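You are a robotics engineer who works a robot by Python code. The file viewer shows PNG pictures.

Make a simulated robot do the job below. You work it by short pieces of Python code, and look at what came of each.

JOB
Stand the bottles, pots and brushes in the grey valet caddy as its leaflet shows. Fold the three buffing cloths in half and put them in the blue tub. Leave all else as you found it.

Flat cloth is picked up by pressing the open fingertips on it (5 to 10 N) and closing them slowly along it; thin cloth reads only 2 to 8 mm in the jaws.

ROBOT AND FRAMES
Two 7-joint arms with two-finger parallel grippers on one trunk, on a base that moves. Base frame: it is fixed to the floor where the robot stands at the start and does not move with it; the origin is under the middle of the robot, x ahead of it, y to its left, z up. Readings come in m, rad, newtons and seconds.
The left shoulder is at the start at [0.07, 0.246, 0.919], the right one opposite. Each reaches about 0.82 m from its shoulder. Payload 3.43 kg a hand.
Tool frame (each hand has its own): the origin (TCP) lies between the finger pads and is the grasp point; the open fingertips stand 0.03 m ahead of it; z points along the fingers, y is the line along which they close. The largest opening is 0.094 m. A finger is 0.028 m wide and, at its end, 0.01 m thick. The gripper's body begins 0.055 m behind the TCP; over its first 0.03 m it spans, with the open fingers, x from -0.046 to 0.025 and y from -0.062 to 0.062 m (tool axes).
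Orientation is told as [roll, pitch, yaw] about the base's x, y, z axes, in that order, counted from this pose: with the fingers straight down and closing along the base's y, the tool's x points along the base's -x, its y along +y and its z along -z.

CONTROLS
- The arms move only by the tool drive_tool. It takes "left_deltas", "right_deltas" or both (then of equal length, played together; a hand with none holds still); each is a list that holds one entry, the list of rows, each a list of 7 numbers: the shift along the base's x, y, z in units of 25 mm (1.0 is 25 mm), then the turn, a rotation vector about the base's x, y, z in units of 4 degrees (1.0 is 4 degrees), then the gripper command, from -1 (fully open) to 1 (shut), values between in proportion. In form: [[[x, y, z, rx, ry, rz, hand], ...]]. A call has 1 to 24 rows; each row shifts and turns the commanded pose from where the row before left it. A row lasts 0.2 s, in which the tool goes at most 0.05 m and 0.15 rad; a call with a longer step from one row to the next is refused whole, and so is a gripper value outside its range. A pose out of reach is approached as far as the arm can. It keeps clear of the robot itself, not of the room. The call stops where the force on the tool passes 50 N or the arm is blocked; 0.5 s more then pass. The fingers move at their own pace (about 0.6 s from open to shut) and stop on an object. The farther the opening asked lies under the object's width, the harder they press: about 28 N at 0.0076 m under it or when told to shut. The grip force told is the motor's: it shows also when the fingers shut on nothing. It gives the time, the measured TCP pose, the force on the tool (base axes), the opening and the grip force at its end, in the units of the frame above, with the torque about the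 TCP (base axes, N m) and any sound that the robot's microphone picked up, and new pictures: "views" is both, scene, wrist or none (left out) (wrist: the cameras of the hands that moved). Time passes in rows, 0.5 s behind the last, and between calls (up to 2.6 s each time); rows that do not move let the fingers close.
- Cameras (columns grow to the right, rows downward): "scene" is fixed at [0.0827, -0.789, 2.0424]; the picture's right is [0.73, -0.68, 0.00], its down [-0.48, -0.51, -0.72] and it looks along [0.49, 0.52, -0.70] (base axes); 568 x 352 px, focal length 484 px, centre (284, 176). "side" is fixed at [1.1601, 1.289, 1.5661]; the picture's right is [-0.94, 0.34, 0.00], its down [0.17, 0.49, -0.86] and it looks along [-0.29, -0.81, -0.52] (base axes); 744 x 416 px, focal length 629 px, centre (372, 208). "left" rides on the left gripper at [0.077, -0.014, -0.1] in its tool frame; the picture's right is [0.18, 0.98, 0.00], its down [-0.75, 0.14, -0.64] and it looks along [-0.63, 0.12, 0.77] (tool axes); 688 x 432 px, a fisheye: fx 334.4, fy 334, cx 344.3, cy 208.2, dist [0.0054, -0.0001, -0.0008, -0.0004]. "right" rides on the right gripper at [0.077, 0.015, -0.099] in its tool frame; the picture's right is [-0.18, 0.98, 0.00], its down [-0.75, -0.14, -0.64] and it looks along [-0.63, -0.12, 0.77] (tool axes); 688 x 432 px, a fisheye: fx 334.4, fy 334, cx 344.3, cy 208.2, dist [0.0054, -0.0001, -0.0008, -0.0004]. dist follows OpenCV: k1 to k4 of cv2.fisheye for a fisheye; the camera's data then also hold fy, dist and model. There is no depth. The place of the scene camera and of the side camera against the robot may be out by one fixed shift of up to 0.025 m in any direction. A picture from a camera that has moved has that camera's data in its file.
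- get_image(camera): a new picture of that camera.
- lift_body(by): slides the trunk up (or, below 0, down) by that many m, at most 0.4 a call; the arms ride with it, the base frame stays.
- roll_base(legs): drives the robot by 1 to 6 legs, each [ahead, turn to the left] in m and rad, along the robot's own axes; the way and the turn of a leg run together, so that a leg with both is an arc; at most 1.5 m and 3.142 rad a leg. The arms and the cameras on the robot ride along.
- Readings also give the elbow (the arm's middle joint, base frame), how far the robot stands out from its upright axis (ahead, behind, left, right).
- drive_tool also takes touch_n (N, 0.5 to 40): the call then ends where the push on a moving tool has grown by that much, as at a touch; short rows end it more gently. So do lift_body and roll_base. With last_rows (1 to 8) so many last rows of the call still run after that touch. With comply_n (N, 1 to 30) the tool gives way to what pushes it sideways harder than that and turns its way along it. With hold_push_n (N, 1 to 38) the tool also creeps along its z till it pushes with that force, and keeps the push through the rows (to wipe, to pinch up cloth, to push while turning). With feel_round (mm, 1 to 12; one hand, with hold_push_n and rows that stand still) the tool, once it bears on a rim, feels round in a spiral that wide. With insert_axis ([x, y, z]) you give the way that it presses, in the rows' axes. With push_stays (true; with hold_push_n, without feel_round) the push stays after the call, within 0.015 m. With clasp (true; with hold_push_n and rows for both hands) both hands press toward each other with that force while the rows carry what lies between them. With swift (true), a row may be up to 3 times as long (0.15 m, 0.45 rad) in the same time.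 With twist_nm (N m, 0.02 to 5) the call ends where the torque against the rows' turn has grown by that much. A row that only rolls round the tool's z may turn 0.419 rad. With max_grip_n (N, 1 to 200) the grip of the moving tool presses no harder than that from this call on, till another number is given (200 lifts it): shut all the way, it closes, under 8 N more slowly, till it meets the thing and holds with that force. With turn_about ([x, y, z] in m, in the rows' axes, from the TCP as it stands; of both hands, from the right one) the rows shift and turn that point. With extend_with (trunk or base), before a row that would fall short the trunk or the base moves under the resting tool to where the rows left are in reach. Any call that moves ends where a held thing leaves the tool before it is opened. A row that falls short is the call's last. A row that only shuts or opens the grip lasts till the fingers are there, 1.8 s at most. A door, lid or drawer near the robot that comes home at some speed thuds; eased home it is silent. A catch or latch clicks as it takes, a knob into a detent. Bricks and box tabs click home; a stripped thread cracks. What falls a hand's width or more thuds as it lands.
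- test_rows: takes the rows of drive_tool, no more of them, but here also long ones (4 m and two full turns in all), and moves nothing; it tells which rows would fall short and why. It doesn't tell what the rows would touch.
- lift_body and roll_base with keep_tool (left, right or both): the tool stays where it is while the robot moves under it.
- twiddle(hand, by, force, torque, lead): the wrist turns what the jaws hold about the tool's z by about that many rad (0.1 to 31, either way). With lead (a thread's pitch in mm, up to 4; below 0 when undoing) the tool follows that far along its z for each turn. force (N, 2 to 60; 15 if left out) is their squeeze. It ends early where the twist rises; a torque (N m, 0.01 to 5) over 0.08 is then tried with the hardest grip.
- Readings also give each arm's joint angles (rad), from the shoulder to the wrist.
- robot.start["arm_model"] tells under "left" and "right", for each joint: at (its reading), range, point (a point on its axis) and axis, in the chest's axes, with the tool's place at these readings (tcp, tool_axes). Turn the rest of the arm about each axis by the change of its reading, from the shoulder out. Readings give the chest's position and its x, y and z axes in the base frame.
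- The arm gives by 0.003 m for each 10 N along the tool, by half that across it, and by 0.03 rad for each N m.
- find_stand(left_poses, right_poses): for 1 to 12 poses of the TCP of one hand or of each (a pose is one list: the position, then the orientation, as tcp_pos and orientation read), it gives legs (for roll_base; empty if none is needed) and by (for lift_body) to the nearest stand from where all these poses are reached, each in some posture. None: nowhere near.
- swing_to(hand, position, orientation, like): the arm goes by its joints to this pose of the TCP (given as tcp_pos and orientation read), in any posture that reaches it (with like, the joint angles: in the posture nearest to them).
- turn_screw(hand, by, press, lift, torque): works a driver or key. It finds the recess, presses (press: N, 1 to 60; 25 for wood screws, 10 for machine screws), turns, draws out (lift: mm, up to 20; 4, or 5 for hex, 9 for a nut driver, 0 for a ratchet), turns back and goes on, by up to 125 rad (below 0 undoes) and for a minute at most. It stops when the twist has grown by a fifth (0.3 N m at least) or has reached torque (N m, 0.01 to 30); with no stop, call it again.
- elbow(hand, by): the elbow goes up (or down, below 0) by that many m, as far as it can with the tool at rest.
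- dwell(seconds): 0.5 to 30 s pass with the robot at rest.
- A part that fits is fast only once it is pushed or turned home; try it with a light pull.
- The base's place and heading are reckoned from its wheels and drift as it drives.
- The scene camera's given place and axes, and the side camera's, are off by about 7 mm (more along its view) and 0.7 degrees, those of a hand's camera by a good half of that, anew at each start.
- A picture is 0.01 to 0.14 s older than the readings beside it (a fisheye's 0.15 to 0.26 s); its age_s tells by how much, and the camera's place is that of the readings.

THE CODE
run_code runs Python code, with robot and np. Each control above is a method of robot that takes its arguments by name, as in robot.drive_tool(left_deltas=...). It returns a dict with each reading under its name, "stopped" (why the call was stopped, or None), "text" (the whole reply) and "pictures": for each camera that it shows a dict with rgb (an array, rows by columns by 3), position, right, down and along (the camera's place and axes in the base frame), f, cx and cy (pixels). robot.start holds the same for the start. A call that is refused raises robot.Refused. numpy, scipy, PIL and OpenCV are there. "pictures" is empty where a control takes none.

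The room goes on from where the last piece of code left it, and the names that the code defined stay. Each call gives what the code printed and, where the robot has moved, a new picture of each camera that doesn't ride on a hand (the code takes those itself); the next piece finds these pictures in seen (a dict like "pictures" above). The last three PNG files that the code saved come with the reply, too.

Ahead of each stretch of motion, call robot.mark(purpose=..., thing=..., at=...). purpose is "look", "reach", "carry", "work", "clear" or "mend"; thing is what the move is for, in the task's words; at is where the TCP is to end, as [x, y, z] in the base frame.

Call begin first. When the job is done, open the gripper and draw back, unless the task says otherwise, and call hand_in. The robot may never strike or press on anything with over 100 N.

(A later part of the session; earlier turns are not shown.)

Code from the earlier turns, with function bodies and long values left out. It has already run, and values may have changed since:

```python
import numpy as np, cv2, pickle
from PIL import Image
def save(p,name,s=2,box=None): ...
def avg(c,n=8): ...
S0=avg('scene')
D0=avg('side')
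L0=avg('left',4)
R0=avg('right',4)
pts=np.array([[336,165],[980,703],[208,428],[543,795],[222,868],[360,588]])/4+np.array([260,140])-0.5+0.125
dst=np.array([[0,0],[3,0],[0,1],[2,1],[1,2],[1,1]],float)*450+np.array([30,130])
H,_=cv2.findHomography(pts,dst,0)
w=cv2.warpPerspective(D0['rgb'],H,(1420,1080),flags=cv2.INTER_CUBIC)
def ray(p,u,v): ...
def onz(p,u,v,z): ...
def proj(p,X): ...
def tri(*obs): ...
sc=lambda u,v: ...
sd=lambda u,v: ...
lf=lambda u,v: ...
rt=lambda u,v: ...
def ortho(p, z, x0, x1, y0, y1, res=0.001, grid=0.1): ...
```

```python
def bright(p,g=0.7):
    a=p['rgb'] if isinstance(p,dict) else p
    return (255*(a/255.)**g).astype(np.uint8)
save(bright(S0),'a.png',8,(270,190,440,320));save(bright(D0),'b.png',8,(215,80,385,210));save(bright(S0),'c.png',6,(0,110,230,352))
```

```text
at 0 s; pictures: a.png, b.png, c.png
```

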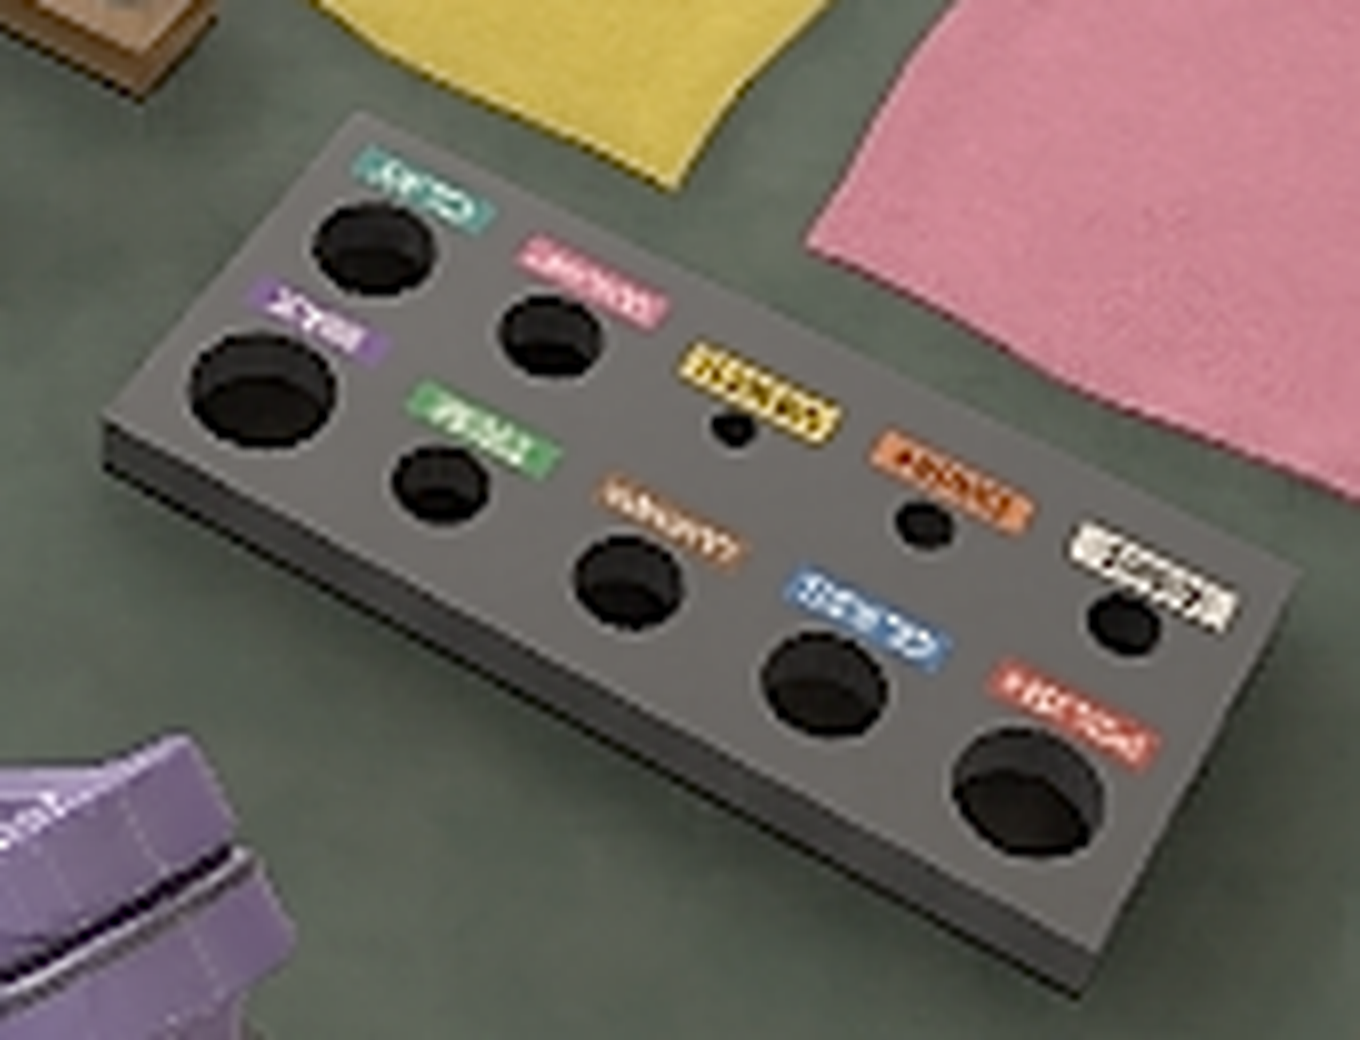

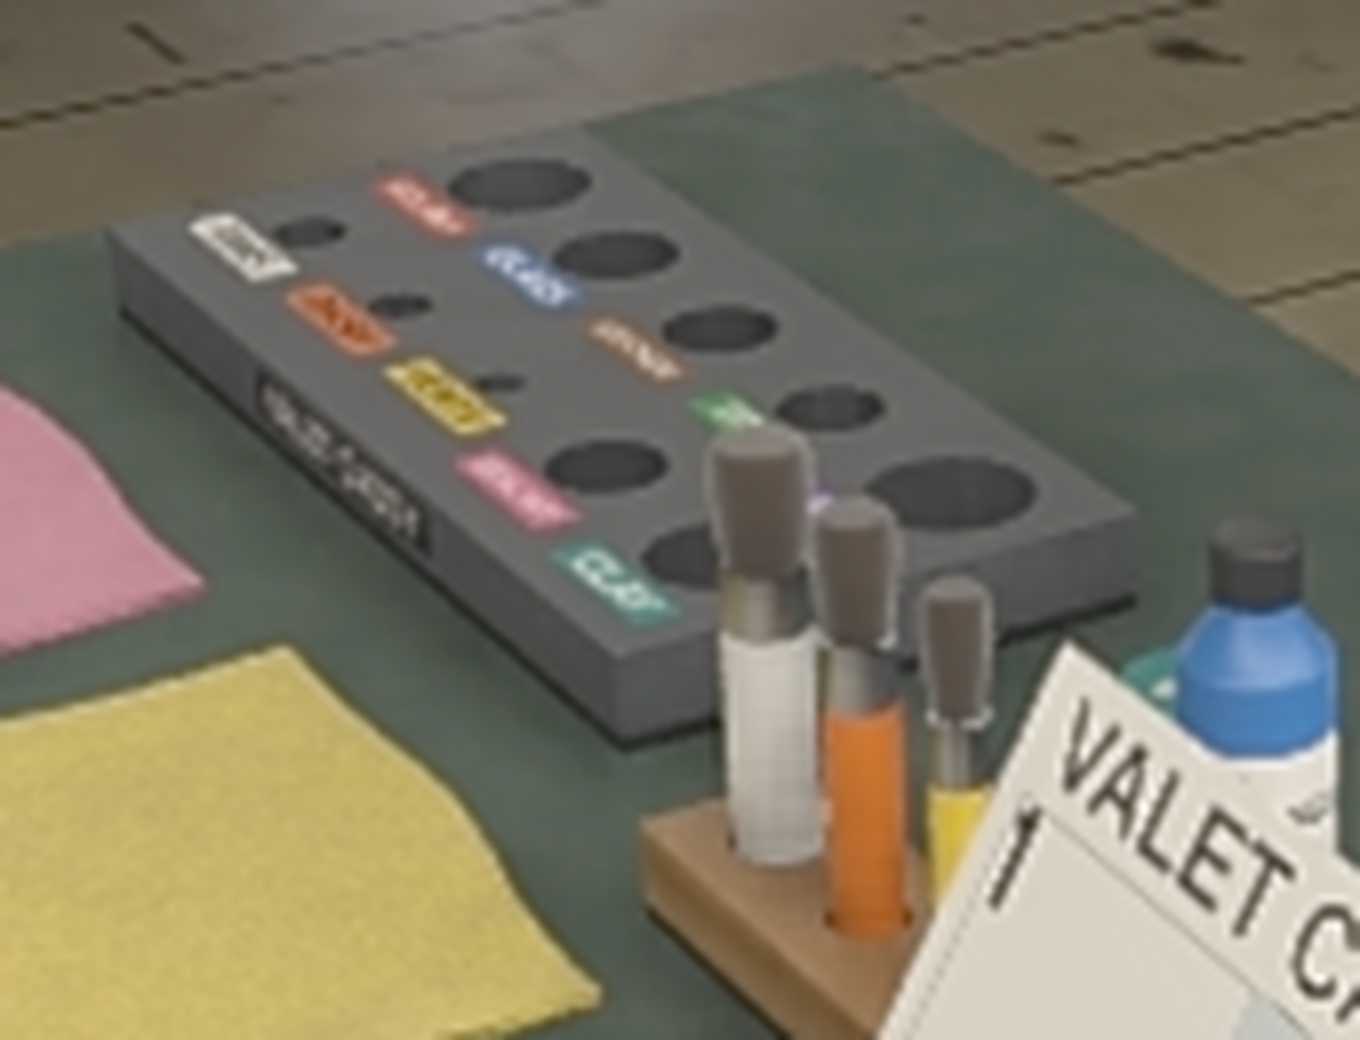

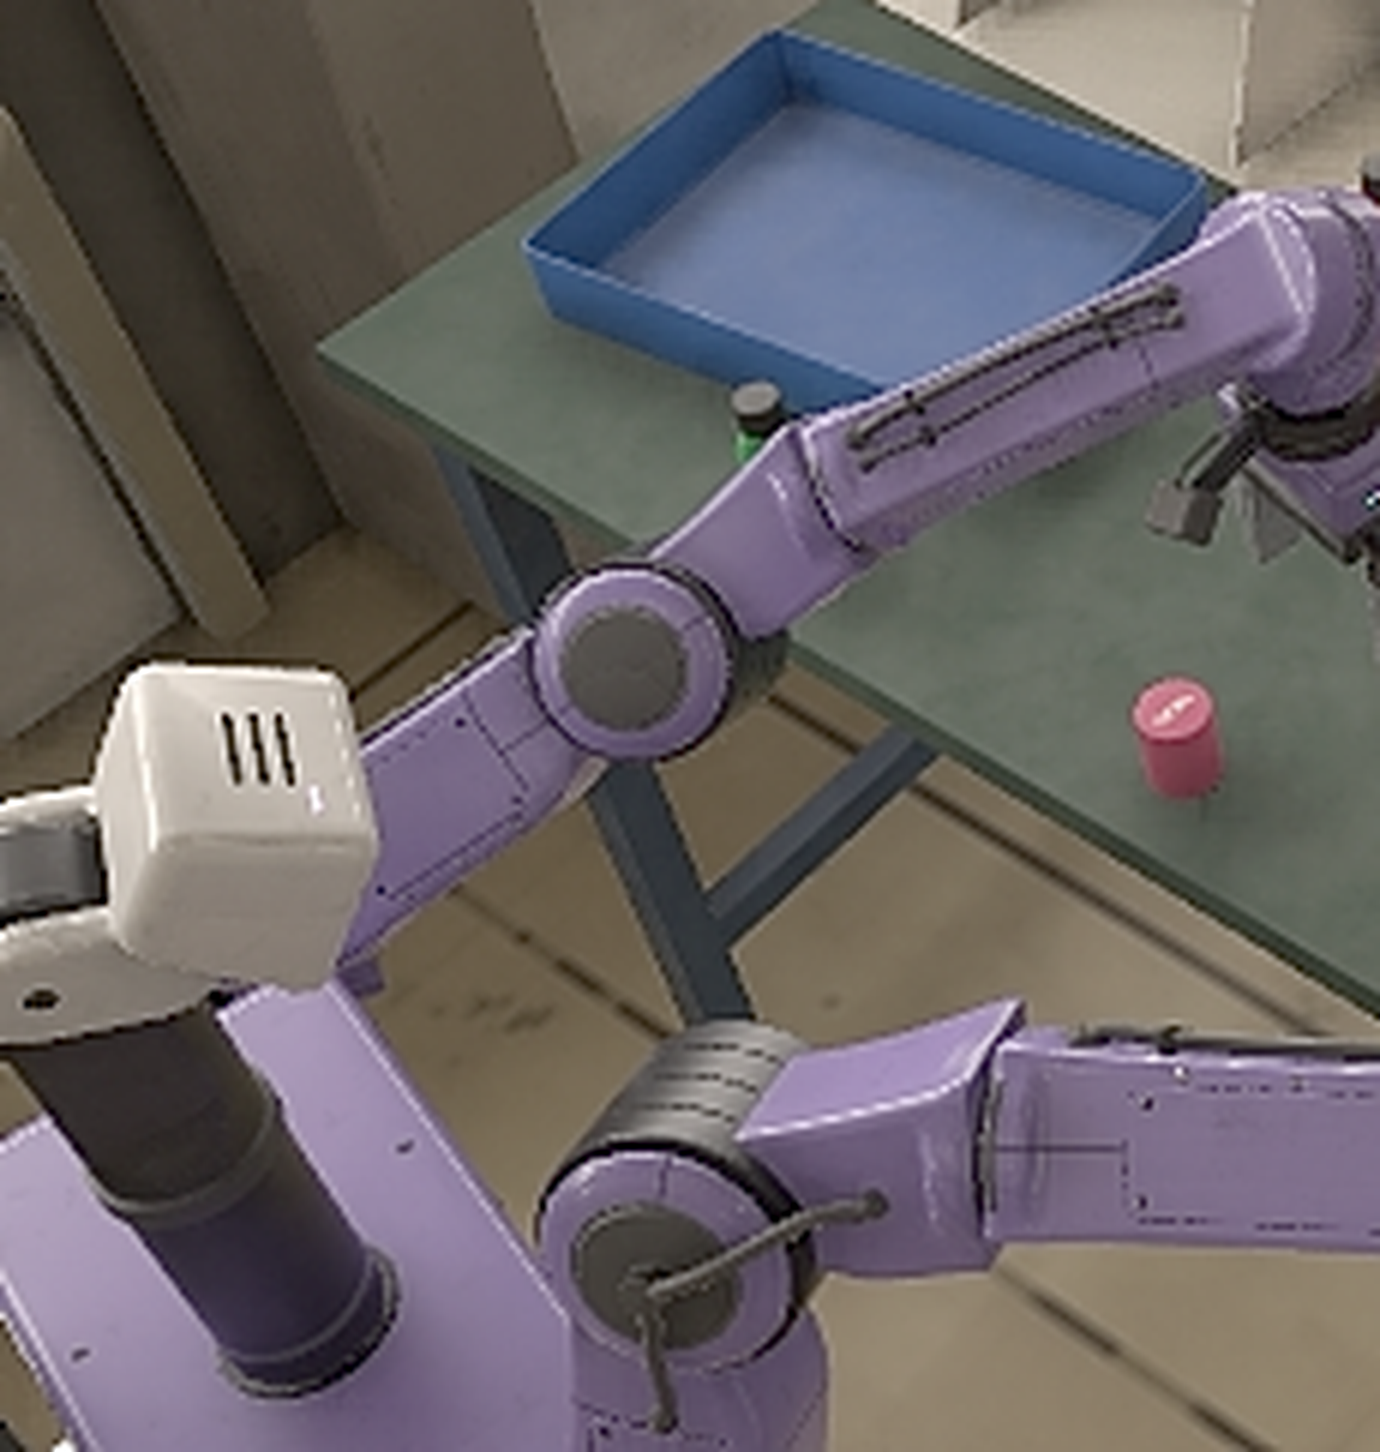

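```python
from scipy.optimize import least_squares
from scipy.spatial.transform import Rotation as Rot
def adj(p,d):
    q=dict(p); R=Rot.from_rotvec(d[3:6]).as_matrix()
    q['position']=np.array(p['position'])+d[:3]
    for k in ['right','down','along']: q[k]=R@np.array(p[k])
    return q
s8=lambda u,v:('S',270+u/8,190+v/8); d8=lambda u,v:('D',215+u/8,80+v/8); s6=lambda u,v:('S',u/6,110+v/6)
s5=lambda u,v:('S',160+u/5,110+v/5); d4=lambda u,v:('D',200+u/4,70+v/4); s25=lambda u,v:('S',u/2.5,v/2.5); d2=lambda u,v:('D',u/2,v/2)
l2=lambda u,v:('L',u/2,v/2); r2=lambda u,v:('R',u/2,v/2)
OB={ # name:(zgroup,obs)
'hpolish':('c',[s8(1028,791),d8(520,185)]),'hglass':('c',[s8(825,684),d8(615,254),l2(52,431)]),'hleather':('c',[s8(628,581),d8(720,329),l2(113,428)]),
'htrim':('c',[s8(440,484),d8(830,408),l2(191,425)]),'hwax':('c',[s8(263,390),d8(951,494)]),'hclay':('c',[s8(374,248)]),
'hseal':('c',[s8(551,337),d8(606,466)]),'hvents':('c',[s8(734,428),d8(499,383),l2(174,520)]),'hdash':('c',[s8(925,524),d8(399,306),l2(110,516)]),'hrims':('c',[s8(1124,624),d8(308,232),l2(58,511)]),
'c1':('c',[s8(360,111),d8(619,655)]),'c2':('c',[s8(101,418),d8(1137,509)]),'c3':('c',[s8(1099,953),d8(577,125)]),'c4':('c',[s8(1300,573),d8(105,230)]),
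'y1':('t2',[s5(668,355),d8(602,995)]),'y2':('t2',[s8(676,190),d8(286,646)]),'y3':('t2',[s5(1167,292),d2(287,373)]),'y4':('t2',[s5(877,155),d2(340,474)]),
'p1':('t2',[s8(806,245),d8(205,582),l2(115,576)]),'p2':('t2',[s25(1113,633),d2(411,241)]),'p3':('t2',[s25(1181,499),d2(219,286)]),'p4':('t2',[s5(1221,311),d2(274,359)]),
'w3':('t2',[s5(811,132),d2(364,497)]),'w4':('t2',[s5(546,22),d2(457,635)]),'w2':('t2',[d4(403,567)]),
'tNL':('t',[s6(318,349),d2(1424,660)]),'tFR':('t',[s25(1237,517),d2(194,274)]),'tNR':('t',[d8(850,62),r2(463,492)]),
'seal':('pot',[s6(1174,710),d4(1010,377),l2(917,42)]),'clay':('pot',[s5(493,482),l2(632,458),r2(1300,495)]),'wax':('pot',[d4(831,525),l2(1030,476)]),
'leather':('bot',[s5(423,608),l2(245,235),r2(1352,475)]),'glass':('bot',[s5(404,274),d8(1256,535)]),'trim':('bot',[s6(756,397),d4(1376,430)]),'polish':('bot',[s5(351,136)]),
'rims':('br',[s5(628,254),d8(760,440),r2(1295,672)]),'dash':('br',[s5(558,222),d8(855,508),r2(1338,648)]),'vents':('br',[s5(491,190),d8(955,584)]),
'tubNL':('tub',[s6(525,245),d2(1269,585)]),'tubFL':('tub',[s6(778,31),d2(1107,711)]),'tubFR':('tub',[s6(1203,178)]),'tubNR':('tub',[d4(1146,577),l2(1303,307)]),
'lfTR':('lf',[s25(550,209),d8(1069,640)]),'lfTL':('lf',[s25(345,121),d2(1046,597)]),
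'lfBR':('lb',[s5(458,64),d2(555,622)]),
'st1':('st',[s5(686,384),d8(640,829)]),'st2':('st',[s5(641,433)]),
}
C0={'S':S0,'D':D0,'L':L0,'R':R0}
names=list(OB);groups=sorted({g for g,_ in OB.values()})
z0={'c':.87,'t':.835,'t2':.837,'pot':.885,'bot':.985,'br':.995,'tub':.89,'lf':1.1,'lb':.84,'st':.865}
x0=np.r_[np.zeros(27),[z0[g] for g in groups],np.concatenate([onz(C0[OB[n][1][0][0]],*OB[n][1][0][1:],z0[OB[n][0]])[:2] for n in names])]
def unpack(x):
    cams={}
    for i,k in enumerate('SDLR'):
        d=x[6*i:6*i+6].copy()
        if k in 'SD': d[:3]+=x[24:27]
        cams[k]=adj(C0[k],d)
    zg=dict(zip(groups,x[27:27+len(groups)])); xy=x[27+len(groups):].reshape(-1,2)
    return cams,{n:np.r_[xy[i],zg[OB[n][0]]] for i,n in enumerate(names)},zg
def res(x):
    cams,P,zg=unpack(x);r=[]
    for n in names:
        for k,u,v in OB[n][1]:
            r+=list((proj(cams[k],P[n])[0]-[u,v])/(0.4 if k in 'SD' else 0.9))
    for i,k in enumerate('SDLR'):
        s=1 if k in 'SD' else .55
        r+=list(x[6*i:6*i+3]/(0.005*s))+list(x[6*i+3:6*i+6]/(0.008*s))
    r+=list(x[24:27]/0.012)
    return np.array(r)
sol=least_squares(res,x0,loss='soft_l1')
CAM,P,zg=unpack(sol.x)
print(sol.x[:24].reshape(4,6),sol.x[24:27],zg)
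for n in names: print(n,P[n],[(k,np.round(proj(CAM[k],P[n])[0]-[u,v],1).tolist()) for k,u,v in OB[n][1]])
for nm,(u,v),y in [('chest FR bot',(1062,290),None),('chest FL bot',(1197,393),None),('chest BL bot',(1300,372),0),('chest BL top',(1340,208),0),('col L',(1232,540),0),('col',(1160,470),0),('col',(1280,550),0)]:
    o,d=ray(CAM['D'],u/2,v/2)
    print(nm,[(yy,np.round(o+d*(yy-o[1])/d[1],3)[[0,2]].tolist()) for yy in (-.17,-.14,-.08,0,.08,.14,.17)])
```

```text
[[-0.0018  0.0023  0.0007 -0.0095  0.009   0.005 ]
 [ 0.0012 -0.0016  0.0005  0.0038  0.0034 -0.0006]
 [-0.0013  0.0012 -0.0019 -0.0028  0.0024 -0.0025]
 [ 0.0016 -0.0015  0.0013 -0.0114 -0.0086  0.0034]] [-0.0032  0.0032  0.0085] {'bot': np.float64(0.9773850885997081), 'br': np.float64(0.9915861848693656), 'c': np.float64(0.8695149776323646), 'lb': np.float64(0.8368587628779436), 'lf': np.float64(1.1008212212744446), 'pot': np.float64(0.88740514536171), 'st': np.float64(0.862964544392316), 't': np.float64(0.8320758900042367), 't2': np.float64(0.8382369748939347), 'tub': np.float64(0.892246964122421)}
hpolish [ 0.8171 -0.4592  0.8695] [('S', [-0.0, 0.0]), ('D', [-0.0, 0.1])]
hglass [ 0.7995 -0.3821  0.8695] [('S', [0.0, -0.1]), ('D', [0.0, 0.2]), ('L', [-0.4, -0.0])]
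hleather [ 0.7808 -0.3043  0.8695] [('S', [0.0, -0.0]), ('D', [-0.0, 0.1]), ('L', [-0.1, -0.1])]
htrim [ 0.7624 -0.2274  0.8695] [('S', [0.2, -0.0]), ('D', [0.0, 0.1]), ('L', [0.3, -0.6])]
hwax [ 0.7435 -0.15    0.8695] [('S', [-0.2, 0.1]), ('D', [-0.2, -0.0])]
hclay [ 0.8259 -0.1296  0.8695] [('S', [-0.0, -0.0])]
hseal [ 0.8444 -0.2078  0.8695] [('S', [0.1, -0.0]), ('D', [0.0, 0.0])]
hvents [ 0.8634 -0.2847  0.8695] [('S', [0.1, -0.2]), ('D', [0.0, 0.1]), ('L', [-0.2, -0.3])]
hdash [ 0.882  -0.362   0.8695] [('S', [0.1, -0.3]), ('D', [0.1, 0.0]), ('L', [-0.2, -0.4])]
hrims [ 0.8997 -0.4395  0.8695] [('S', [0.1, -0.2]), ('D', [0.1, 0.1]), ('L', [-0.3, -0.2])]
c1 [ 0.873  -0.074   0.8695] [('S', [-0.3, 0.0]), ('D', [-0.2, -0.2])]
c2 [ 0.6896 -0.1181  0.8695] [('S', [0.1, 0.1]), ('D', [0.1, 0.2])]
c3 [ 0.7834 -0.5144  0.8695] [('S', [-0.2, 0.1]), ('D', [-0.3, -0.2])]
c4 [ 0.9677 -0.4688  0.8695] [('S', [0.2, -0.9]), ('D', [0.4, -0.4])]
y1 [0.9152 0.0719 0.8382] [('S', [-0.4, 0.1]), ('D', [-0.2, -0.1])]
y2 [ 0.9595 -0.1751  0.8382] [('S', [0.0, -0.1]), ('D', [0.0, -0.1])]
y3 [ 1.2256 -0.127   0.8382] [('S', [-0.2, -0.1]), ('D', [-0.1, -0.5])]
y4 [1.1833 0.1187 0.8382] [('S', [-0.1, -0.0]), ('D', [-0.1, -0.1])]
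p1 [ 0.9754 -0.232   0.8382] [('S', [0.2, 0.3]), ('D', [0.2, -0.4]), ('L', [86.4, 7.8])]
p2 [ 1.0383 -0.4726  0.8382] [('S', [-0.2, 1.3]), ('D', [-0.3, 0.5])]
p3 [ 1.3009 -0.4057  0.8382] [('S', [0.1, -0.1]), ('D', [0.1, 0.1])]
p4 [ 1.2387 -0.1664  0.8382] [('S', [-0.0, -0.1]), ('D', [0.0, -0.1])]
w3 [1.1638 0.1706 0.8382] [('S', [-0.2, 0.4]), ('D', [-0.1, 0.0])]
w4 [1.1069 0.4142 0.8382] [('S', [0.1, 0.3]), ('D', [0.0, 0.1])]
w2 [0.9002 0.1116 0.8382] [('D', [0.0, -0.0])]
tNL [0.3235 0.7182 0.8321] [('S', [-0.2, 0.2]), ('D', [-0.1, 0.2])]
tFR [ 1.3345 -0.4726  0.8321] [('S', [0.2, -0.3]), ('D', [0.2, 0.0])]
tNR [ 0.639  -0.6406  0.8321] [('D', [0.2, 0.0]), ('R', [-0.1, 1.0])]
seal [0.5209 0.0943 0.8874] [('S', [0.1, -0.2]), ('D', [-0.2, -1.1]), ('L', [0.4, -0.3])]
clay [0.7195 0.03   0.8874] [('S', [-0.3, 0.3]), ('L', [-0.1, 1.3]), ('R', [-0.3, -0.4])]
wax [0.6913 0.2253 0.8874] [('D', [-0.3, 0.3]), ('L', [0.1, -3.4])]
leather [ 0.5795 -0.0773  0.9774] [('S', [-0.4, 0.1]), ('L', [-0.1, 0.3]), ('R', [-0.4, -0.3])]
glass [0.74   0.1346 0.9774] [('S', [0.0, 2.1]), ('D', [-0.1, 2.5])]
trim [0.457  0.365  0.9774] [('S', [-0.2, -4.1]), ('D', [-0.0, -0.8])]
polish [0.8069 0.274  0.9774] [('S', [-0.0, -0.0])]
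rims [0.8546 0.0471 0.9916] [('S', [-0.1, -0.0]), ('D', [-0.2, -0.3]), ('R', [0.5, -0.1])]
dash [0.8419 0.0998 0.9916] [('S', [0.0, 0.1]), ('D', [0.0, 0.1]), ('R', [0.2, 0.7])]
vents [0.8301 0.153  0.9916] [('S', [-0.0, 0.2]), ('D', [-0.0, 0.2])]
tubNL [0.4433 0.6457 0.8922] [('S', [0.5, -0.0]), ('D', [0.2, -0.1])]
tubFL [0.661  0.7284 0.8922] [('S', [0.3, -0.1]), ('D', [0.1, -0.0])]
tubFR [0.7758 0.4212 0.8922] [('S', [-0.0, -0.0])]
tubNR [0.5597 0.3347 0.8922] [('D', [0.3, 0.0]), ('L', [-1.4, 0.2])]
lfTR [0.8765 0.3992 1.1008] [('S', [0.7, 0.2]), ('D', [0.2, 0.2])]
lfTL [0.7935 0.8079 1.1008] [('S', [-0.2, -0.9]), ('D', [-0.0, -0.1])]
lfBR [1.0218 0.424  0.8369] [('S', [0.2, -0.1]), ('D', [0.1, 0.0])]
st1 [0.8903 0.0253 0.863 ] [('S', [0.2, -0.1]), ('D', [0.1, 0.0])]
st2 [0.8358 0.0132 0.863 ] [('S', [-0.0, -0.0])]
chest FR bot [(-0.17, [0.118, 0.753]), (-0.14, [0.139, 0.77]), (-0.08, [0.182, 0.803]), (0, [0.239, 0.848]), (0.08, [0.296, 0.893]), (0.14, [0.339, 0.927]), (0.17, [0.36, 0.944])]
chest FL bot [(-0.17, [-0.181, 0.515]), (-0.14, [-0.154, 0.536]), (-0.08, [-0.099, 0.58]), (0, [-0.025, 0.638]), (0.08, [0.048, 0.696]), (0.14, [0.103, 0.74]), (0.17, [0.131, 0.762])]
chest BL bot [(-0.17, [-0.394, 0.516]), (-0.14, [-0.362, 0.537]), (-0.08, [-0.298, 0.581]), (0, [-0.213, 0.639]), (0.08, [-0.128, 0.697]), (0.14, [-0.065, 0.741]), (0.17, [-0.033, 0.762])]
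chest BL top [(-0.17, [-0.386, 0.818]), (-0.14, [-0.354, 0.834]), (-0.08, [-0.291, 0.865]), (0, [-0.206, 0.907]), (0.08, [-0.122, 0.948]), (0.14, [-0.058, 0.979]), (0.17, [-0.027, 0.995])]
col L [(-0.17, [-0.338, 0.168]), (-0.14, [-0.308, 0.197]), (-0.08, [-0.246, 0.255]), (0, [-0.164, 0.332]), (0.08, [-0.082, 0.409]), (0.14, [-0.021, 0.467]), (0.17, [0.01, 0.495])]
col [(-0.17, [-0.138, 0.369]), (-0.14, [-0.111, 0.394]), (-0.08, [-0.058, 0.443]), (0, [0.013, 0.509]), (0.08, [0.084, 0.575]), (0.14, [0.137, 0.625]), (0.17, [0.164, 0.65])]
col [(-0.17, [-0.463, 0.113]), (-0.14, [-0.43, 0.143]), (-0.08, [-0.363, 0.203]), (0, [-0.274, 0.283]), (0.08, [-0.186, 0.363]), (0.14, [-0.119, 0.423]), (0.17, [-0.086, 0.453])]
at 0 s; pictures: none, as the robot has not moved
```

```python
AM=robot.start['arm_model']
def fk(h,q,full=False):
    m=AM[h]; R=np.eye(3); t=np.zeros(3); pts=[];axs=[]
    for i in range(7):
        p=np.array(m['point'][i]);a=np.array(m['axis'][i]);a=a/np.linalg.norm(a)
        pts.append(R@p+t);axs.append(R@a)
        Ri=Rot.from_rotvec(a*(q[i]-m['at'][i])).as_matrix()
        t=R@(p-Ri@p)+t; R=R@Ri
    tcp=R@np.array(m['tcp'])+t; Rt=R@np.array(m['tool_axes']).T
    return (tcp,Rt,np.array(pts),np.array(axs)) if full else (tcp,Rt)
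R00=np.diag([-1.,1,-1])
def Rof(o): return Rot.from_euler('xyz',o).as_matrix()@R00
def oof(R): return Rot.from_matrix(R@R00).as_euler('xyz')
for h in ['left','right']:
    q=np.array(AM[h]['at'])
    for q4 in (0.035,0.3,1.0,2.0,2.51):
        q[3]=q4; t,R,p,a=fk(h,q,True); print(h,q4,np.linalg.norm(p[5]-p[1]),np.linalg.norm(t-p[5]))
    t,R,p,a=fk(h,np.zeros(7),True);print(p,a,t,R)
def pose(p,yaw=0,pitch=0): return list(p)+[0,np.radians(pitch),np.radians(yaw)]
zb=0.94
Rp=[pose([.80,.265,zb],45),pose([.817,-.459,zb],13),pose([.58,-.077,zb],13),pose([.74,.135,zb],13),pose([.9,-.44,zb],13),pose([.83,.153,zb],13),pose([.7195,.03,.9],103)]
Lp=[pose([.457,.365,zb],0),pose([.762,-.227,zb],-20),pose([.521,.094,.9],-77),pose([.691,.225,.9],-77),pose([.7435,-.15,.9],-77),pose([.8444,-.208,.9],-77)]
print(robot.find_stand(left_poses=Lp,right_poses=Rp))
print(robot.find_stand(left_poses=Lp))
print(robot.find_stand(right_poses=Rp))
```

```text
left 0.035 0.6250136577223137 0.1900003421049552
left 0.3 0.6259571460586018 0.19000034210495514
left 1.0 0.5764928944048026 0.19000034210495514
left 2.0 0.388905512519113 0.1900003421049551
left 2.51 0.25378284770822435 0.19000034210495514
[[ 0.0699  0.1772  0.0001]
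 [ 0.0698  0.2464  0.0001]
 [ 0.0698  0.2464 -0.0867]
 [ 0.0402  0.2464 -0.2894]
 [ 0.0699  0.2464 -0.3964]
 [ 0.0698  0.2463 -0.6239]
 [ 0.0698  0.2463 -0.6789]] [[ 0.     -1.      0.0001]
 [ 1.      0.      0.0001]
 [-0.      0.      1.    ]
 [-0.0001  1.     -0.0001]
 [ 0.0001  0.0001  1.    ]
 [ 0.     -0.8659  0.5002]
 [ 0.      0.0001  1.    ]] [ 0.0699  0.2463 -0.8139] [[-1.      0.0001 -0.    ]
 [ 0.0001  1.     -0.0001]
 [ 0.     -0.0001 -1.    ]]
right 0.035 0.6249885491433174 0.190001052628663
right 0.3 0.6259309420556552 0.19000105262866301
right 1.0 0.576465927052869 0.19000105262866307
right 2.0 0.3888827009090813 0.19000105262866304
right 2.51 0.2537640358524023 0.19000105262866313
[[ 0.0699 -0.177   0.0001]
 [ 0.0699 -0.2462  0.0001]
 [ 0.0699 -0.2462 -0.0867]
 [ 0.0403 -0.2462 -0.2894]
 [ 0.07   -0.2461 -0.3964]
 [ 0.07   -0.2462 -0.6239]
 [ 0.07   -0.2462 -0.6789]] [[ 0.     -1.      0.0001]
 [-1.      0.     -0.0002]
 [ 0.0001 -0.     -1.    ]
 [-0.      1.     -0.    ]
 [ 0.     -0.0001 -1.    ]
 [ 0.0001 -0.866  -0.5001]
 [ 0.0001 -0.0001 -1.    ]] [ 0.07   -0.2462 -0.8139] [[-1.     -0.0001  0.0001]
 [-0.0001  1.     -0.0001]
 [-0.0001 -0.0001 -1.    ]]
{'stopped': None, 'text': 'legs: None\nby: None', 'legs': None, 'by': None, 'pictures': {}}
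{'stopped': None, 'text': 'legs: [[0.0, -0.785], [0.4243, 0.0], [0.0, 0.785]]\nby: 0.0', 'legs': [[0.0, -0.785], [0.4243, 0.0], [0.0, 0.785]], 'by': 0.0, 'pictures': {}}
{'stopped': None, 'text': 'legs: [[0.0, -0.785], [0.4243, 0.0], [0.0, 2.356]]\nby: 0.0', 'legs': [[0.0, -0.785], [0.4243, 0.0], [0.0, 2.356]], 'by': 0.0, 'pictures': {}}
at 0 s; pictures: scene, side
```

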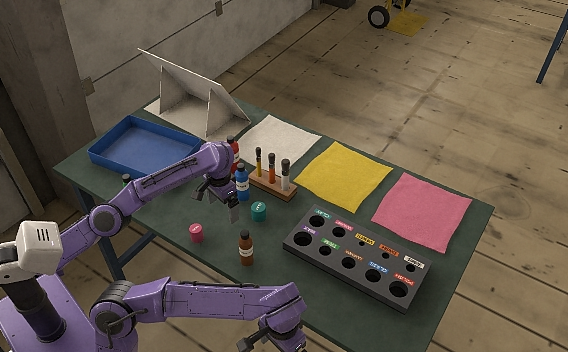

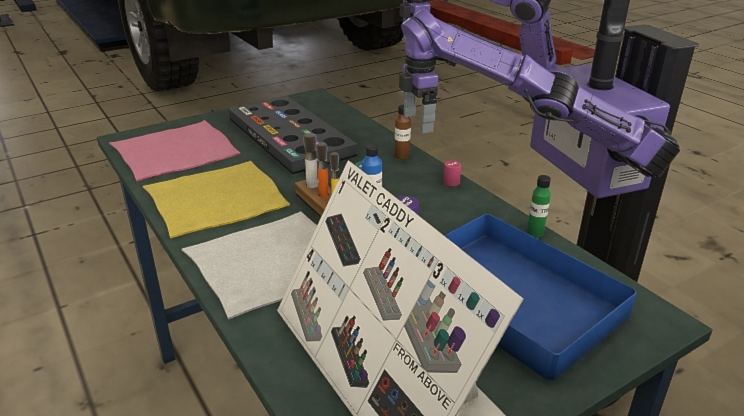

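```python
LO=np.array(AM['left']['range'])[:,0];HI=np.array(AM['left']['range'])[:,1]
Z={}
for h in ['left','right']:
    t,R,p,a=fk(h,np.zeros(7),True); Z[h]=(t,R,p,a)
def rod(a,th):
    K=np.array([[0,-a[2],a[1]],[a[2],0,-a[0]],[-a[1],a[0],0]])
    return np.eye(3)+np.sin(th)*K+(1-np.cos(th))*K@K
def fk2(h,q):
    t0,R0_,p0,a0=Z[h]; R=np.eye(3);t=np.zeros(3);pts=np.zeros((7,3));axs=np.zeros((7,3))
    for i in range(7):
        pts[i]=R@p0[i]+t;axs[i]=R@a0[i]
        Ri=rod(a0[i],q[i]); t=R@(p0[i]-Ri@p0[i])+t;R=R@Ri
    return R@t0+t,R@R0_,pts,axs
def ik(h,pos,Rt,q0,it=60,marg=0.03):
    q=np.array(q0,float)
    for k in range(it):
        t,R,p,a=fk2(h,q)
        e=np.r_[pos-t,0.3*Rot.from_matrix(Rt@R.T).as_rotvec()]
        if np.linalg.norm(e)<3e-4: break
        J=np.r_[np.cross(a,t-p).T,0.3*a.T]
        free=np.ones(7)
        for _ in range(3):
            Jf=J*free
            dq=Jf.T@np.linalg.solve(Jf@Jf.T+4e-4*np.eye(6),e)
            bad=((q+dq<LO+marg)&(dq<0)&(q<=LO+marg+1e-6))|((q+dq>HI-marg)&(dq>0)&(q>=HI-marg-1e-6))
            if not bad.any():break
            free[bad]=0
        dq*=min(1,0.4/max(1e-9,np.abs(dq).max()))
        q=np.clip(q+dq,LO+marg,HI-marg)
    return q,np.linalg.norm(e)
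# vectorised wrist reach map
def reachmap(h,zs):
    sg=1 if h=='left' else -1
    rng=np.random.default_rng(0);N=1500000
    q=rng.uniform(LO[:4]+.03,HI[:4]-.03,(N,4))
    t0,R0_,p0,a0=Z[h]
    W=np.tile(p0[5],(N,1));E=np.tile(p0[3],(N,1));F=np.tile(a0[4],(N,1))
    for i in (3,2,1,0):
        R=Rot.from_rotvec(q[:,i:i+1]*a0[i]);W=R.apply(W-p0[i])+p0[i];F=R.apply(F)
        if i<3:E=R.apply(E-p0[i])+p0[i]
    ok=(F[:,2]>np.cos(np.radians(116)))&(E[:,2]>W[:,2]-0.12)
    out=[]
    for z in zs:
        m=ok&(np.abs(W[:,2]-z)<0.012)&(W[:,0]>0)
        im=np.zeros((400,700,3),np.uint8)
        r=((0.8-W[m,0])/0.002).astype(int);c=((0.7-W[m,1])/0.002).astype(int)
        k=(r>=0)&(r<400)&(c>=0)&(c<700);im[r[k],c[k]]=(0,255,0)
        im=cv2.morphologyEx(im,cv2.MORPH_CLOSE,np.ones((9,9),np.uint8))
        for g in np.arange(0,0.8,0.1): cv2.line(im,(0,int((0.8-g)/.002)),(700,int((0.8-g)/.002)),(90,90,90));cv2.putText(im,'%.1f'%g,(0,int((0.8-g)/.002)),0,.4,(255,255,255))
        for g in np.arange(-.6,0.7,0.1): cv2.line(im,(int((0.7-g)/.002),0),(int((0.7-g)/.002),400),(90,90,90));cv2.putText(im,'%.1f'%g,(int((0.7-g)/.002),12),0,.4,(255,255,255))
        cv2.putText(im,'wrist z %.2f'%z,(500,40),0,.6,(255,255,0));out.append(im)
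    return out
o=reachmap('left',[-.2,-.1,0,.1])
Image.fromarray(np.vstack([np.hstack(o[:2]),np.hstack(o[2:])])).save('a.png')
```

```text
at 0 s; pictures: a.png
```

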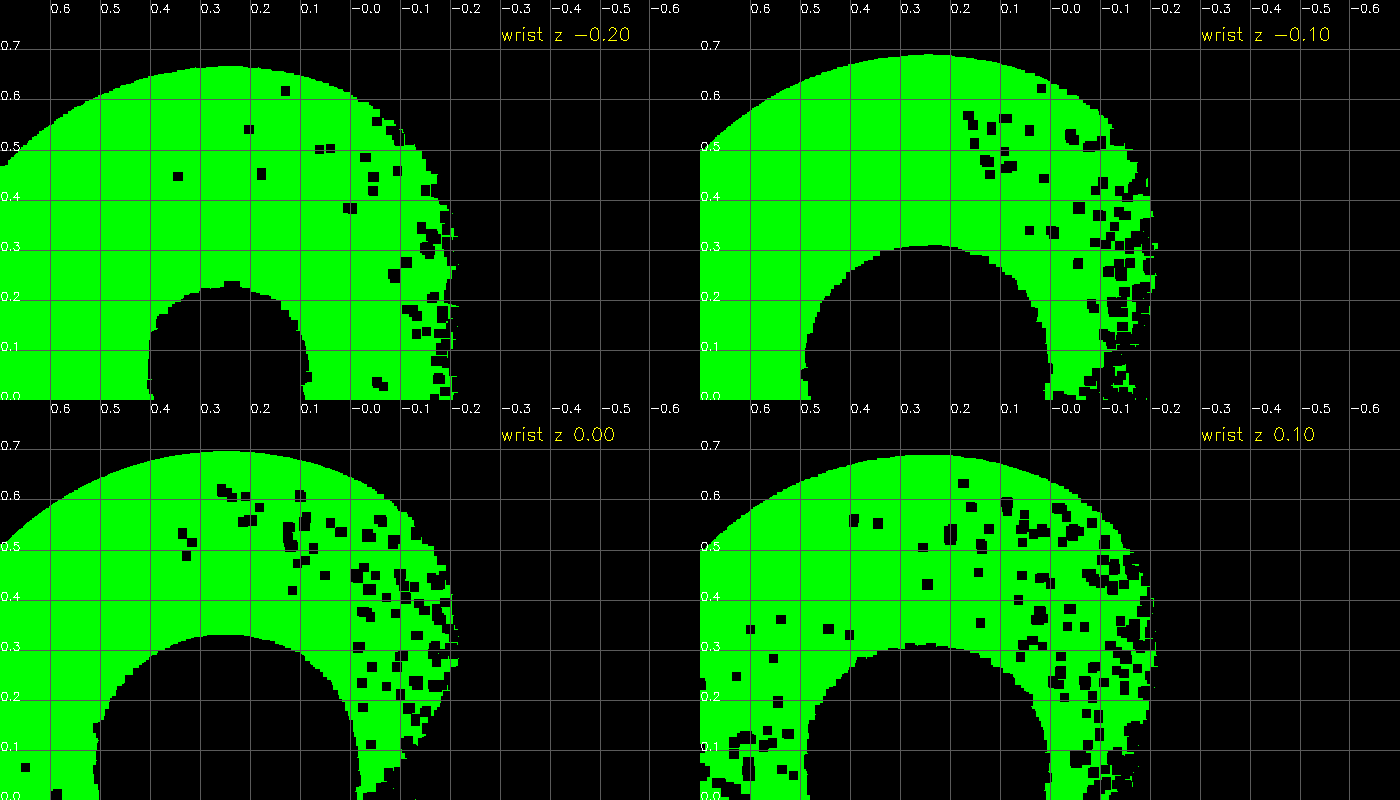

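```python
from scipy.ndimage import map_coordinates, gaussian_filter
def rays(p,uv):
    uv=np.atleast_2d(uv);x=(uv[:,0]-p['cx'])/p['f']; y=(uv[:,1]-p['cy'])/p.get('fy',p['f'])
    if p.get('model')=='fisheye':
        td=np.hypot(x,y);k=p['dist'];t=td.copy()
        for i in range(6): t=td/(1+k[0]*t**2+k[1]*t**4+k[2]*t**6+k[3]*t**8)
        s=np.sin(t)/np.maximum(td,1e-9);d=np.c_[x*s,y*s,np.cos(t)]
    else:
        d=np.c_[x,y,np.ones_like(x)];d/=np.linalg.norm(d,axis=1)[:,None]
    return np.array(p['position']),d@np.array([p['right'],p['down'],p['along']])
def onzs(p,uv,z):
    o,d=rays(p,uv);return o+d*((z-o[2])/d[:,2])[:,None]
def edges(p,uv,nrm,k=3,mode='any',thr=4):
    im=p['rgb'].astype(float)
    s=np.arange(-k-1,k+1.01,0.25)
    U=uv[:,None,:]+s[None,:,None]*nrm[:,None,:]-0.5
    prof=np.stack([map_coordinates(im[...,c],[U[...,1],U[...,0]],order=3,mode='nearest') for c in range(3)],-1)
    g=(prof[:,4:]-prof[:,:-4]); ss=s[2:-2]
    G=np.linalg.norm(g,axis=-1)/1.7 if mode=='any' else (g.mean(-1) if mode=='up' else -g.mean(-1))
    i=G[:,2:-2].argmax(1)+2;n=np.arange(len(i))
    a,b,c=G[n,i-1],G[n,i],G[n,i+1]
    off=ss[i]+0.25*np.clip(0.5*(a-c)/np.minimum(a-2*b+c,-1e-6),-1,1)
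    H_,W_=im.shape[:2]
    ok=(b>thr)&(b>=a)&(b>=c)&(uv[:,0]>3)&(uv[:,0]<W_-3)&(uv[:,1]>3)&(uv[:,1]<H_-3)
    return (uv+off[:,None]*nrm),ok,b
def circ(c,r,n=48,a0=0,a1=2*np.pi):
    a=np.linspace(a0,a1,n,endpoint=False);return np.array(c)+r*np.c_[np.cos(a),np.sin(a),0*a]
def circ_edges(p,c,r,k=3,mode='any',n=48,thr=4):
    uv=proj(p,circ(c,r,n));t=np.roll(uv,-1,0)-np.roll(uv,1,0);nr=np.c_[t[:,1],-t[:,0]];nr/=np.linalg.norm(nr,axis=1)[:,None]
    nr*=np.sign(((uv-uv.mean(0))*nr).sum(1))[:,None]
    e,ok,b=edges(p,uv,nr,k,mode,thr);return e[ok]
def fitcirc(p,c,r,k=3,mode='any',it=3,fixr=False):
    c=np.array(c,float)
    for i in range(it):
        e=circ_edges(p,c,r,k if i==0 else 2,mode);X=onzs(p,e,c[2])
        s=least_squares(lambda x:(np.hypot(X[:,0]-x[0],X[:,1]-x[1])-(r if fixr else x[2]))/0.0003,[c[0],c[1],r],loss='cauchy',x_scale=0.001)
        c[:2]=s.x[:2];r=s.x[2]
    return c,r,np.median(np.abs(s.fun))*0.3,len(e)
def cyl_sil(p,c,r,z0,z1,n=14):
    d=np.array(c[:2])-p['position'][:2];L=np.linalg.norm(d);d/=L;t=np.array([-d[1],d[0]])
    out=[]
    for sg in (1,-1):
        xy=np.array(c[:2])+r*(sg*t*np.sqrt(max(0,1-(r/L)**2))-d*r/L)
        zs=np.linspace(z0,z1,n);X=np.c_[np.tile(xy,(n,1)),zs];uv=proj(p,X)
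        tt=np.gradient(uv,axis=0);nr=np.c_[tt[:,1],-tt[:,0]];nr/=np.linalg.norm(nr,axis=1)[:,None]
        out.append((uv,nr,sg))
    return out
def cyl_edges(p,c,r,z0,z1,k=3,n=14):
    out=[]
    for uv,nr,sg in cyl_sil(p,c,r,z0,z1,n):
        e,ok,b=edges(p,uv,nr,k);out.append((e[ok],sg))
    return out
def cyl_res(p,e,sg,c,r):
    o,d=rays(p,e);h=d[:,:2]/np.linalg.norm(d[:,:2],axis=1)[:,None];w=np.array(c[:2])-o[:2]
    return -sg*(h[:,0]*w[1]-h[:,1]*w[0])-r
HR={'hwax':.03,'htrim':.019,'hleather':.021,'hglass':.024,'hpolish':.028,'hclay':.025,'hseal':.021,'hvents':.008,'hdash':.011,'hrims':.014}
for n,r in HR.items():
    a=fitcirc(CAM['S'],P[n],r,2,'up');b=fitcirc(CAM['D'],P[n],r,2,'up');print(n,a[0],round(2000*a[1],1),b[0],round(2000*b[1],1));HR[n]=a[1]
for n,r in {'seal':.02,'clay':.023,'wax':.027}.items():
    for k in 'SL':
        a=fitcirc(CAM[k],P[n],r,3);print(n,k,a[0],round(2000*a[1],1),a[2])
for n,r,cams,z0_,z1_ in [('trim',.017,'D',.845,.93),('leather',.019,'SDLR',.845,.93),('glass',.022,'SD',.9,.95),('rims',.013,'SD',.875,.93),('dash',.01,'SD',.875,.93),('vents',.007,'S',.875,.93),('seal',.02,'SD',.84,.88)]:
    for k in cams:
        e=cyl_edges(CAM[k],P[n],r,z0_,z1_,3);w=[np.median(cyl_res(CAM[k],ee,sg,P[n],0)) for ee,sg in e];print(n,k,np.round(np.array(w)*1000,1),round(sum(w)*1000,1))
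for u,v in [(340,527),(268,590),(230,640),(0,745),(470,605)]: print('floor',onz(CAM['S'],u/6,110+v/6,0))
print('leg R',onz(CAM['R'],623/2,150/2,0),'leg far',onz(CAM['D'],336/2,724/2,0))
```

```text
hwax [ 0.744  -0.1499  0.8695] 56.7 [ 0.7434 -0.15    0.8695] 56.8
htrim [ 0.7619 -0.2274  0.8695] 36.7 [ 0.7622 -0.2273  0.8695] 36.8
hleather [ 0.7806 -0.3049  0.8695] 40.9 [ 0.7804 -0.305   0.8695] 40.4
hglass [ 0.7987 -0.3823  0.8695] 44.9 [ 0.799  -0.3819  0.8695] 45.1
hpolish [ 0.8169 -0.4596  0.8695] 53.0 [ 0.817  -0.4596  0.8695] 52.9
hclay [ 0.8262 -0.1303  0.8695] 48.9 [ 0.8258 -0.1296  0.8695] 50.0
hseal [ 0.8444 -0.2076  0.8695] 40.7 [ 0.8449 -0.2072  0.8695] 41.7
hvents [ 0.8627 -0.2853  0.8695] 17.5 [ 0.865  -0.2837  0.8695] 18.0
hdash [ 0.8803 -0.3628  0.8695] 22.0 [ 0.8821 -0.3618  0.8695] 22.5
hrims [ 0.8987 -0.4401  0.8695] 26.7 [ 0.8999 -0.4389  0.8695] 26.5
seal S [0.5198 0.0945 0.8874] 38.8 0.2668151526611304
seal L [0.5215 0.0947 0.8874] 38.7 0.11284764708464554
clay S [0.7195 0.0293 0.8874] 46.4 0.29883083771411156
clay L [0.7202 0.0298 0.8874] 46.5 0.17454735746780423
wax S [0.689  0.2215 0.8874] 50.7 4.159934889840695
wax L [0.6922 0.2244 0.8874] 54.4 0.559815729219225
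trim D [15.8 18.7] 34.6
leather S [18.3 19.5] 37.7
leather D [19.  20.6] 39.6
leather L [20.1 19. ] 39.2
leather R [17.7 22. ] 39.7
glass S [20.3 22.7] 42.9
glass D [22.  22.7] 44.7
rims S [14.5 12.3] 26.8
rims D [13.6 12.3] 25.8
dash S [ 9.8 10. ] 19.8
dash D [12.9 10.7] 23.6
vents S [6.7 6.7] 13.4
seal S [19.  17.2] 36.2
seal D [17.9 21.9] 39.9
floor [0.402  1.4918 0.    ]
floor [0.3173 1.4606 0.    ]
floor [0.2656 1.4247 0.    ]
floor [0.0635 1.4444 0.    ]
floor [0.448  1.3139 0.    ]
leg R [ 0.6684 -0.6033  0.    ] leg far [ 1.2793 -0.4224  0.    ]
at 0 s; pictures: none, as the robot has not moved
```

```python
ST=dict(robot.start)
def show(r,hs=('left','right')):
    global ST
    ST=r
    print('stopped:',r['stopped'],'t',r.get('time_s'),'base',r.get('robot x, y, heading'),'chest z',r['chest position'][2] if 'chest position' in r else None, [k+': '+str(r[k]) for k in r if 'sound' in k or 'heard' in k])
    for h in hs:
        print(' ',h,r[h+'_tcp_pos'],np.round(np.degrees(r[h+'_orientation']),1),'F',r[h+'_contact_force'],'w',r[h+'_width'],r[h+'_finger_force'],'q',r[h+'_joint angles'],'el',r[h+'_elbow'])
robot.mark(purpose='reach',thing='brown LEATHER bottle',at=[0.58,-0.077,0.935])
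r=robot.lift_body(by=0.27,keep_tool='both');show(r);print(r['text'])
```

```text
stopped: None t 1.3 base [0.0022, 0.0, -0.001] chest z 0.9584 []
  left [0.5878, 0.0307, 1.0074] [-0.1 -0.1 -0.1] F [0.1, 0.1, -0.2] w 0.094 0.1 q [2.229, -0.079, 0.929, 0.667, 0.087, -2.15, 1.344] el [0.308, 0.2, 1.12]
  right [0.4047, -0.4266, 1.0459] [ 0.  -0.2  0. ] F [-0.1, -0.6, -0.2] w 0.094 0.0 q [2.8, -0.326, -0.918, 1.641, 1.065, -1.873, -0.288] el [0.181, -0.176, 1.218]
time_s: 1.3
left_tcp_pos: [0.5878, 0.0307, 1.0074]
left_orientation: [-0.002, -0.002, -0.002]
left_contact_force: [0.1, 0.1, -0.2]
left_torque: [-0.01, 0.01, -0.01]
left_width: 0.094
left_finger_force: 0.1
left_joint angles: [2.229, -0.079, 0.929, 0.667, 0.087, -2.15, 1.344]
left_elbow: [0.308, 0.2, 1.12]
right_tcp_pos: [0.4047, -0.4266, 1.0459]
right_orientation: [0.0, -0.003, 0.0]
right_contact_force: [-0.1, -0.6, -0.2]
right_torque: [0.08, -0.01, 0.0]
right_width: 0.094
right_finger_force: 0.0
right_joint angles: [2.8, -0.326, -0.918, 1.641, 1.065, -1.873, -0.288]
right_elbow: [0.181, -0.176, 1.218]
right hand out of reach, approached as far as the arm can: row 1
trunk travel left (down, up): [-0.539, 0.301]
robot x, y, heading: [0.0022, 0.0, -0.001]
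stands out: [0.64, 0.27, 0.31, 0.49]
chest position: [0.0, 0.0, 0.9584]
chest axes: [[1.0, 0.0, -0.0001], [0.0, 1.0, 0.0], [0.0001, 0.0, 1.0]]
at 1 s; pictures: scene, side
```

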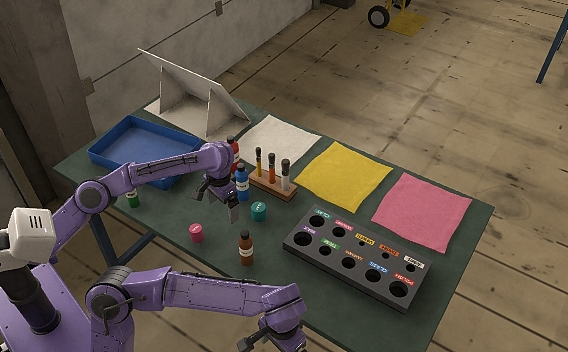

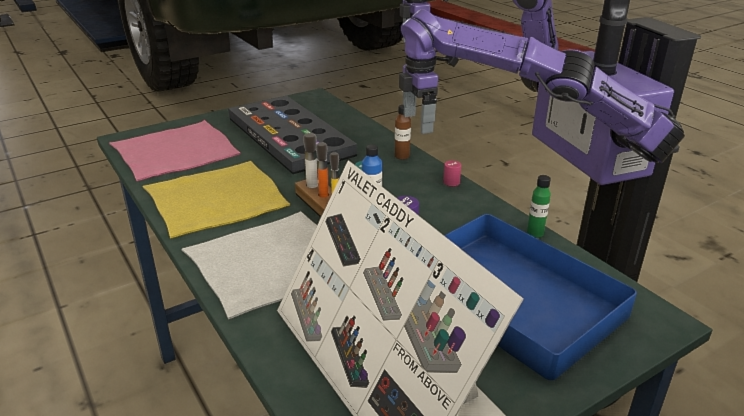

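```python
r=robot.lift_body(by=0.23);show(r)
from scipy.spatial.transform import Slerp
def cur(h): return np.array(ST[h+'_tcp_pos'],float),Rof(ST[h+'_orientation'])
def Ry(yaw,tilt=0):
    # yaw deg; tilt deg: >0 puts the wrist toward the camera side
    return Rot.from_euler('z',yaw,degrees=True).as_matrix()@Rot.from_euler('y',-tilt,degrees=True).as_matrix()@R00
def gw(w): return float(np.clip(1-2*w/0.094,-1,1))
def smooth(pts,rad=0.04):
    pts=[np.array(p,float) for p in pts];out=[pts[0]];idx=[0]
    for i in range(1,len(pts)-1):
        a,b,c=pts[i-1],pts[i],pts[i+1];la,lc=np.linalg.norm(b-a),np.linalg.norm(c-b)
        rr=rad[i-1] if hasattr(rad,'__len__') else rad
        ra=min(rr,la*(0.5 if i>1 else 0.9));rc=min(rr,lc*(0.5 if i<len(pts)-2 else 0.9))
        p0=b+(a-b)/max(la,1e-9)*ra;p2=b+(c-b)/max(lc,1e-9)*rc
        for k,t in enumerate(np.linspace(0,1,13)):
            out.append((1-t)**2*p0+2*t*(1-t)*b+t*t*p2)
            if k==6: idx.append(len(out)-1)
    out.append(pts[-1]);idx.append(len(out)-1);out=np.array(out)
    s=np.r_[0,np.cumsum(np.linalg.norm(np.diff(out,axis=0),axis=1)+1e-9)]
    return out,s,s[idx]
def plan(wps,step=0.04,rstep=0.12,rad=0.04,n=None):
    # wps: (pos,R,grip); first is the start. returns sampled poses
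    out,s,sk=smooth([w[0] for w in wps],rad)
    sl=Slerp(sk,Rot.from_matrix([w[1] for w in wps]))
    ss=np.linspace(0,s[-1],600);ss[-1]=sk[-1]
    Pp=np.c_[[np.interp(ss,s,out[:,k]) for k in range(3)]].T;Rr=sl(ss)
    cost=np.maximum(np.linalg.norm(np.diff(Pp,axis=0),axis=1)/step,(Rr[1:]*Rr[:-1].inv()).magnitude()/rstep)+1e-9
    cc=np.r_[0,np.cumsum(cost)]
    if n is None: n=max(2,int(np.ceil(cc[-1]+1.2)))
    w=np.ones(n)
    if n>=5: w[0]=w[-1]=0.5;w[1]=w[-2]=0.9
    elif n>=3: w[0]=w[-1]=0.6
    si=np.interp(np.r_[0,np.cumsum(w)]/w.sum()*cc[-1],cc,ss);si=np.clip(si,0,sk[-1])
    return [(np.array([np.interp(x,s,out[:,k]) for k in range(3)]),sl(x).as_matrix(),float(np.interp(x,sk,[w[2] for w in wps]))) for x in si]
def rows(ps):
    return [list(map(float,np.r_[(b[0]-a[0])/0.025,Rot.from_matrix(b[1]@a[1].T).as_rotvec()/np.radians(4),b[2]])) for a,b in zip(ps[:-1],ps[1:])]
pl,Rl=cur('left');pr,Rr=cur('right')
Lw=[(pl,Rl,-1),(np.array([.36,.34,1.10]),Ry(0),-1)]
Rw=[(pr,Rr,-1),(np.array([.5795,-.0773,1.10]),Ry(40),-1),(np.array([.5795,-.0773,1.04]),Ry(45),-1)]
b=plan(Rw);a=plan(Lw,n=len(b)-1)
print(len(a),robot.test_rows(left_deltas=[rows(a)],right_deltas=[rows(b)]))
```

```text
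stopped: None t 4.5 base [0.0022, 0.0, -0.001] chest z 1.1885 []
  left [0.588, 0.0309, 1.2369] [-0.1 -0.1 -0.1] F [0.3, -0.5, -0.8] w 0.094 0.2 q [2.229, -0.079, 0.927, 0.667, 0.089, -2.149, 1.342] el [0.308, 0.2, 1.35]
  right [0.4042, -0.4267, 1.2751] [ 0.  -0.2  0. ] F [0.4, 0.1, 0.2] w 0.094 0.2 q [2.798, -0.328, -0.922, 1.644, 1.068, -1.871, -0.291] el [0.182, -0.175, 1.448]
15 {'stopped': None, 'text': 'every row is in reach', 'every row is in reach': '', 'pictures': {}}
at 5 s; pictures: scene, side
```

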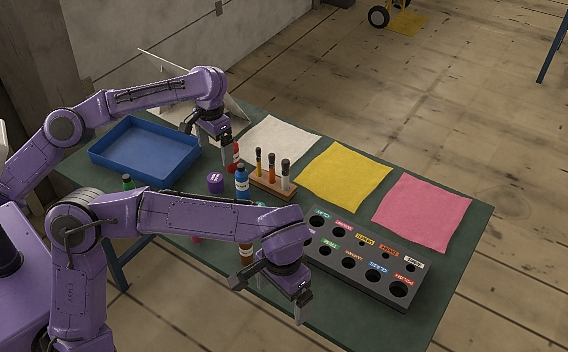

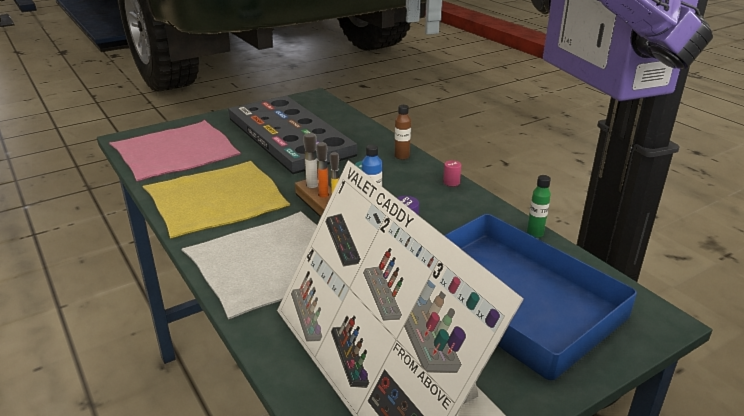

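```python
S1=avg('scene');D1=avg('side');L1=avg('left',4);R1=avg('right',4)
L1['st']=cur('left');R1['st']=cur('right')
L0['st']=(np.array(robot.start['left_tcp_pos']),Rof(robot.start['left_orientation']));R0['st']=(np.array(robot.start['right_tcp_pos']),Rof(robot.start['right_orientation']))
save(bright(L1),'a.png');save(bright(R1),'b.png');save(bright(S1),'c.png',6,(100,110,320,270))
```

```text
at 5 s; pictures: a.png, b.png, c.png
```

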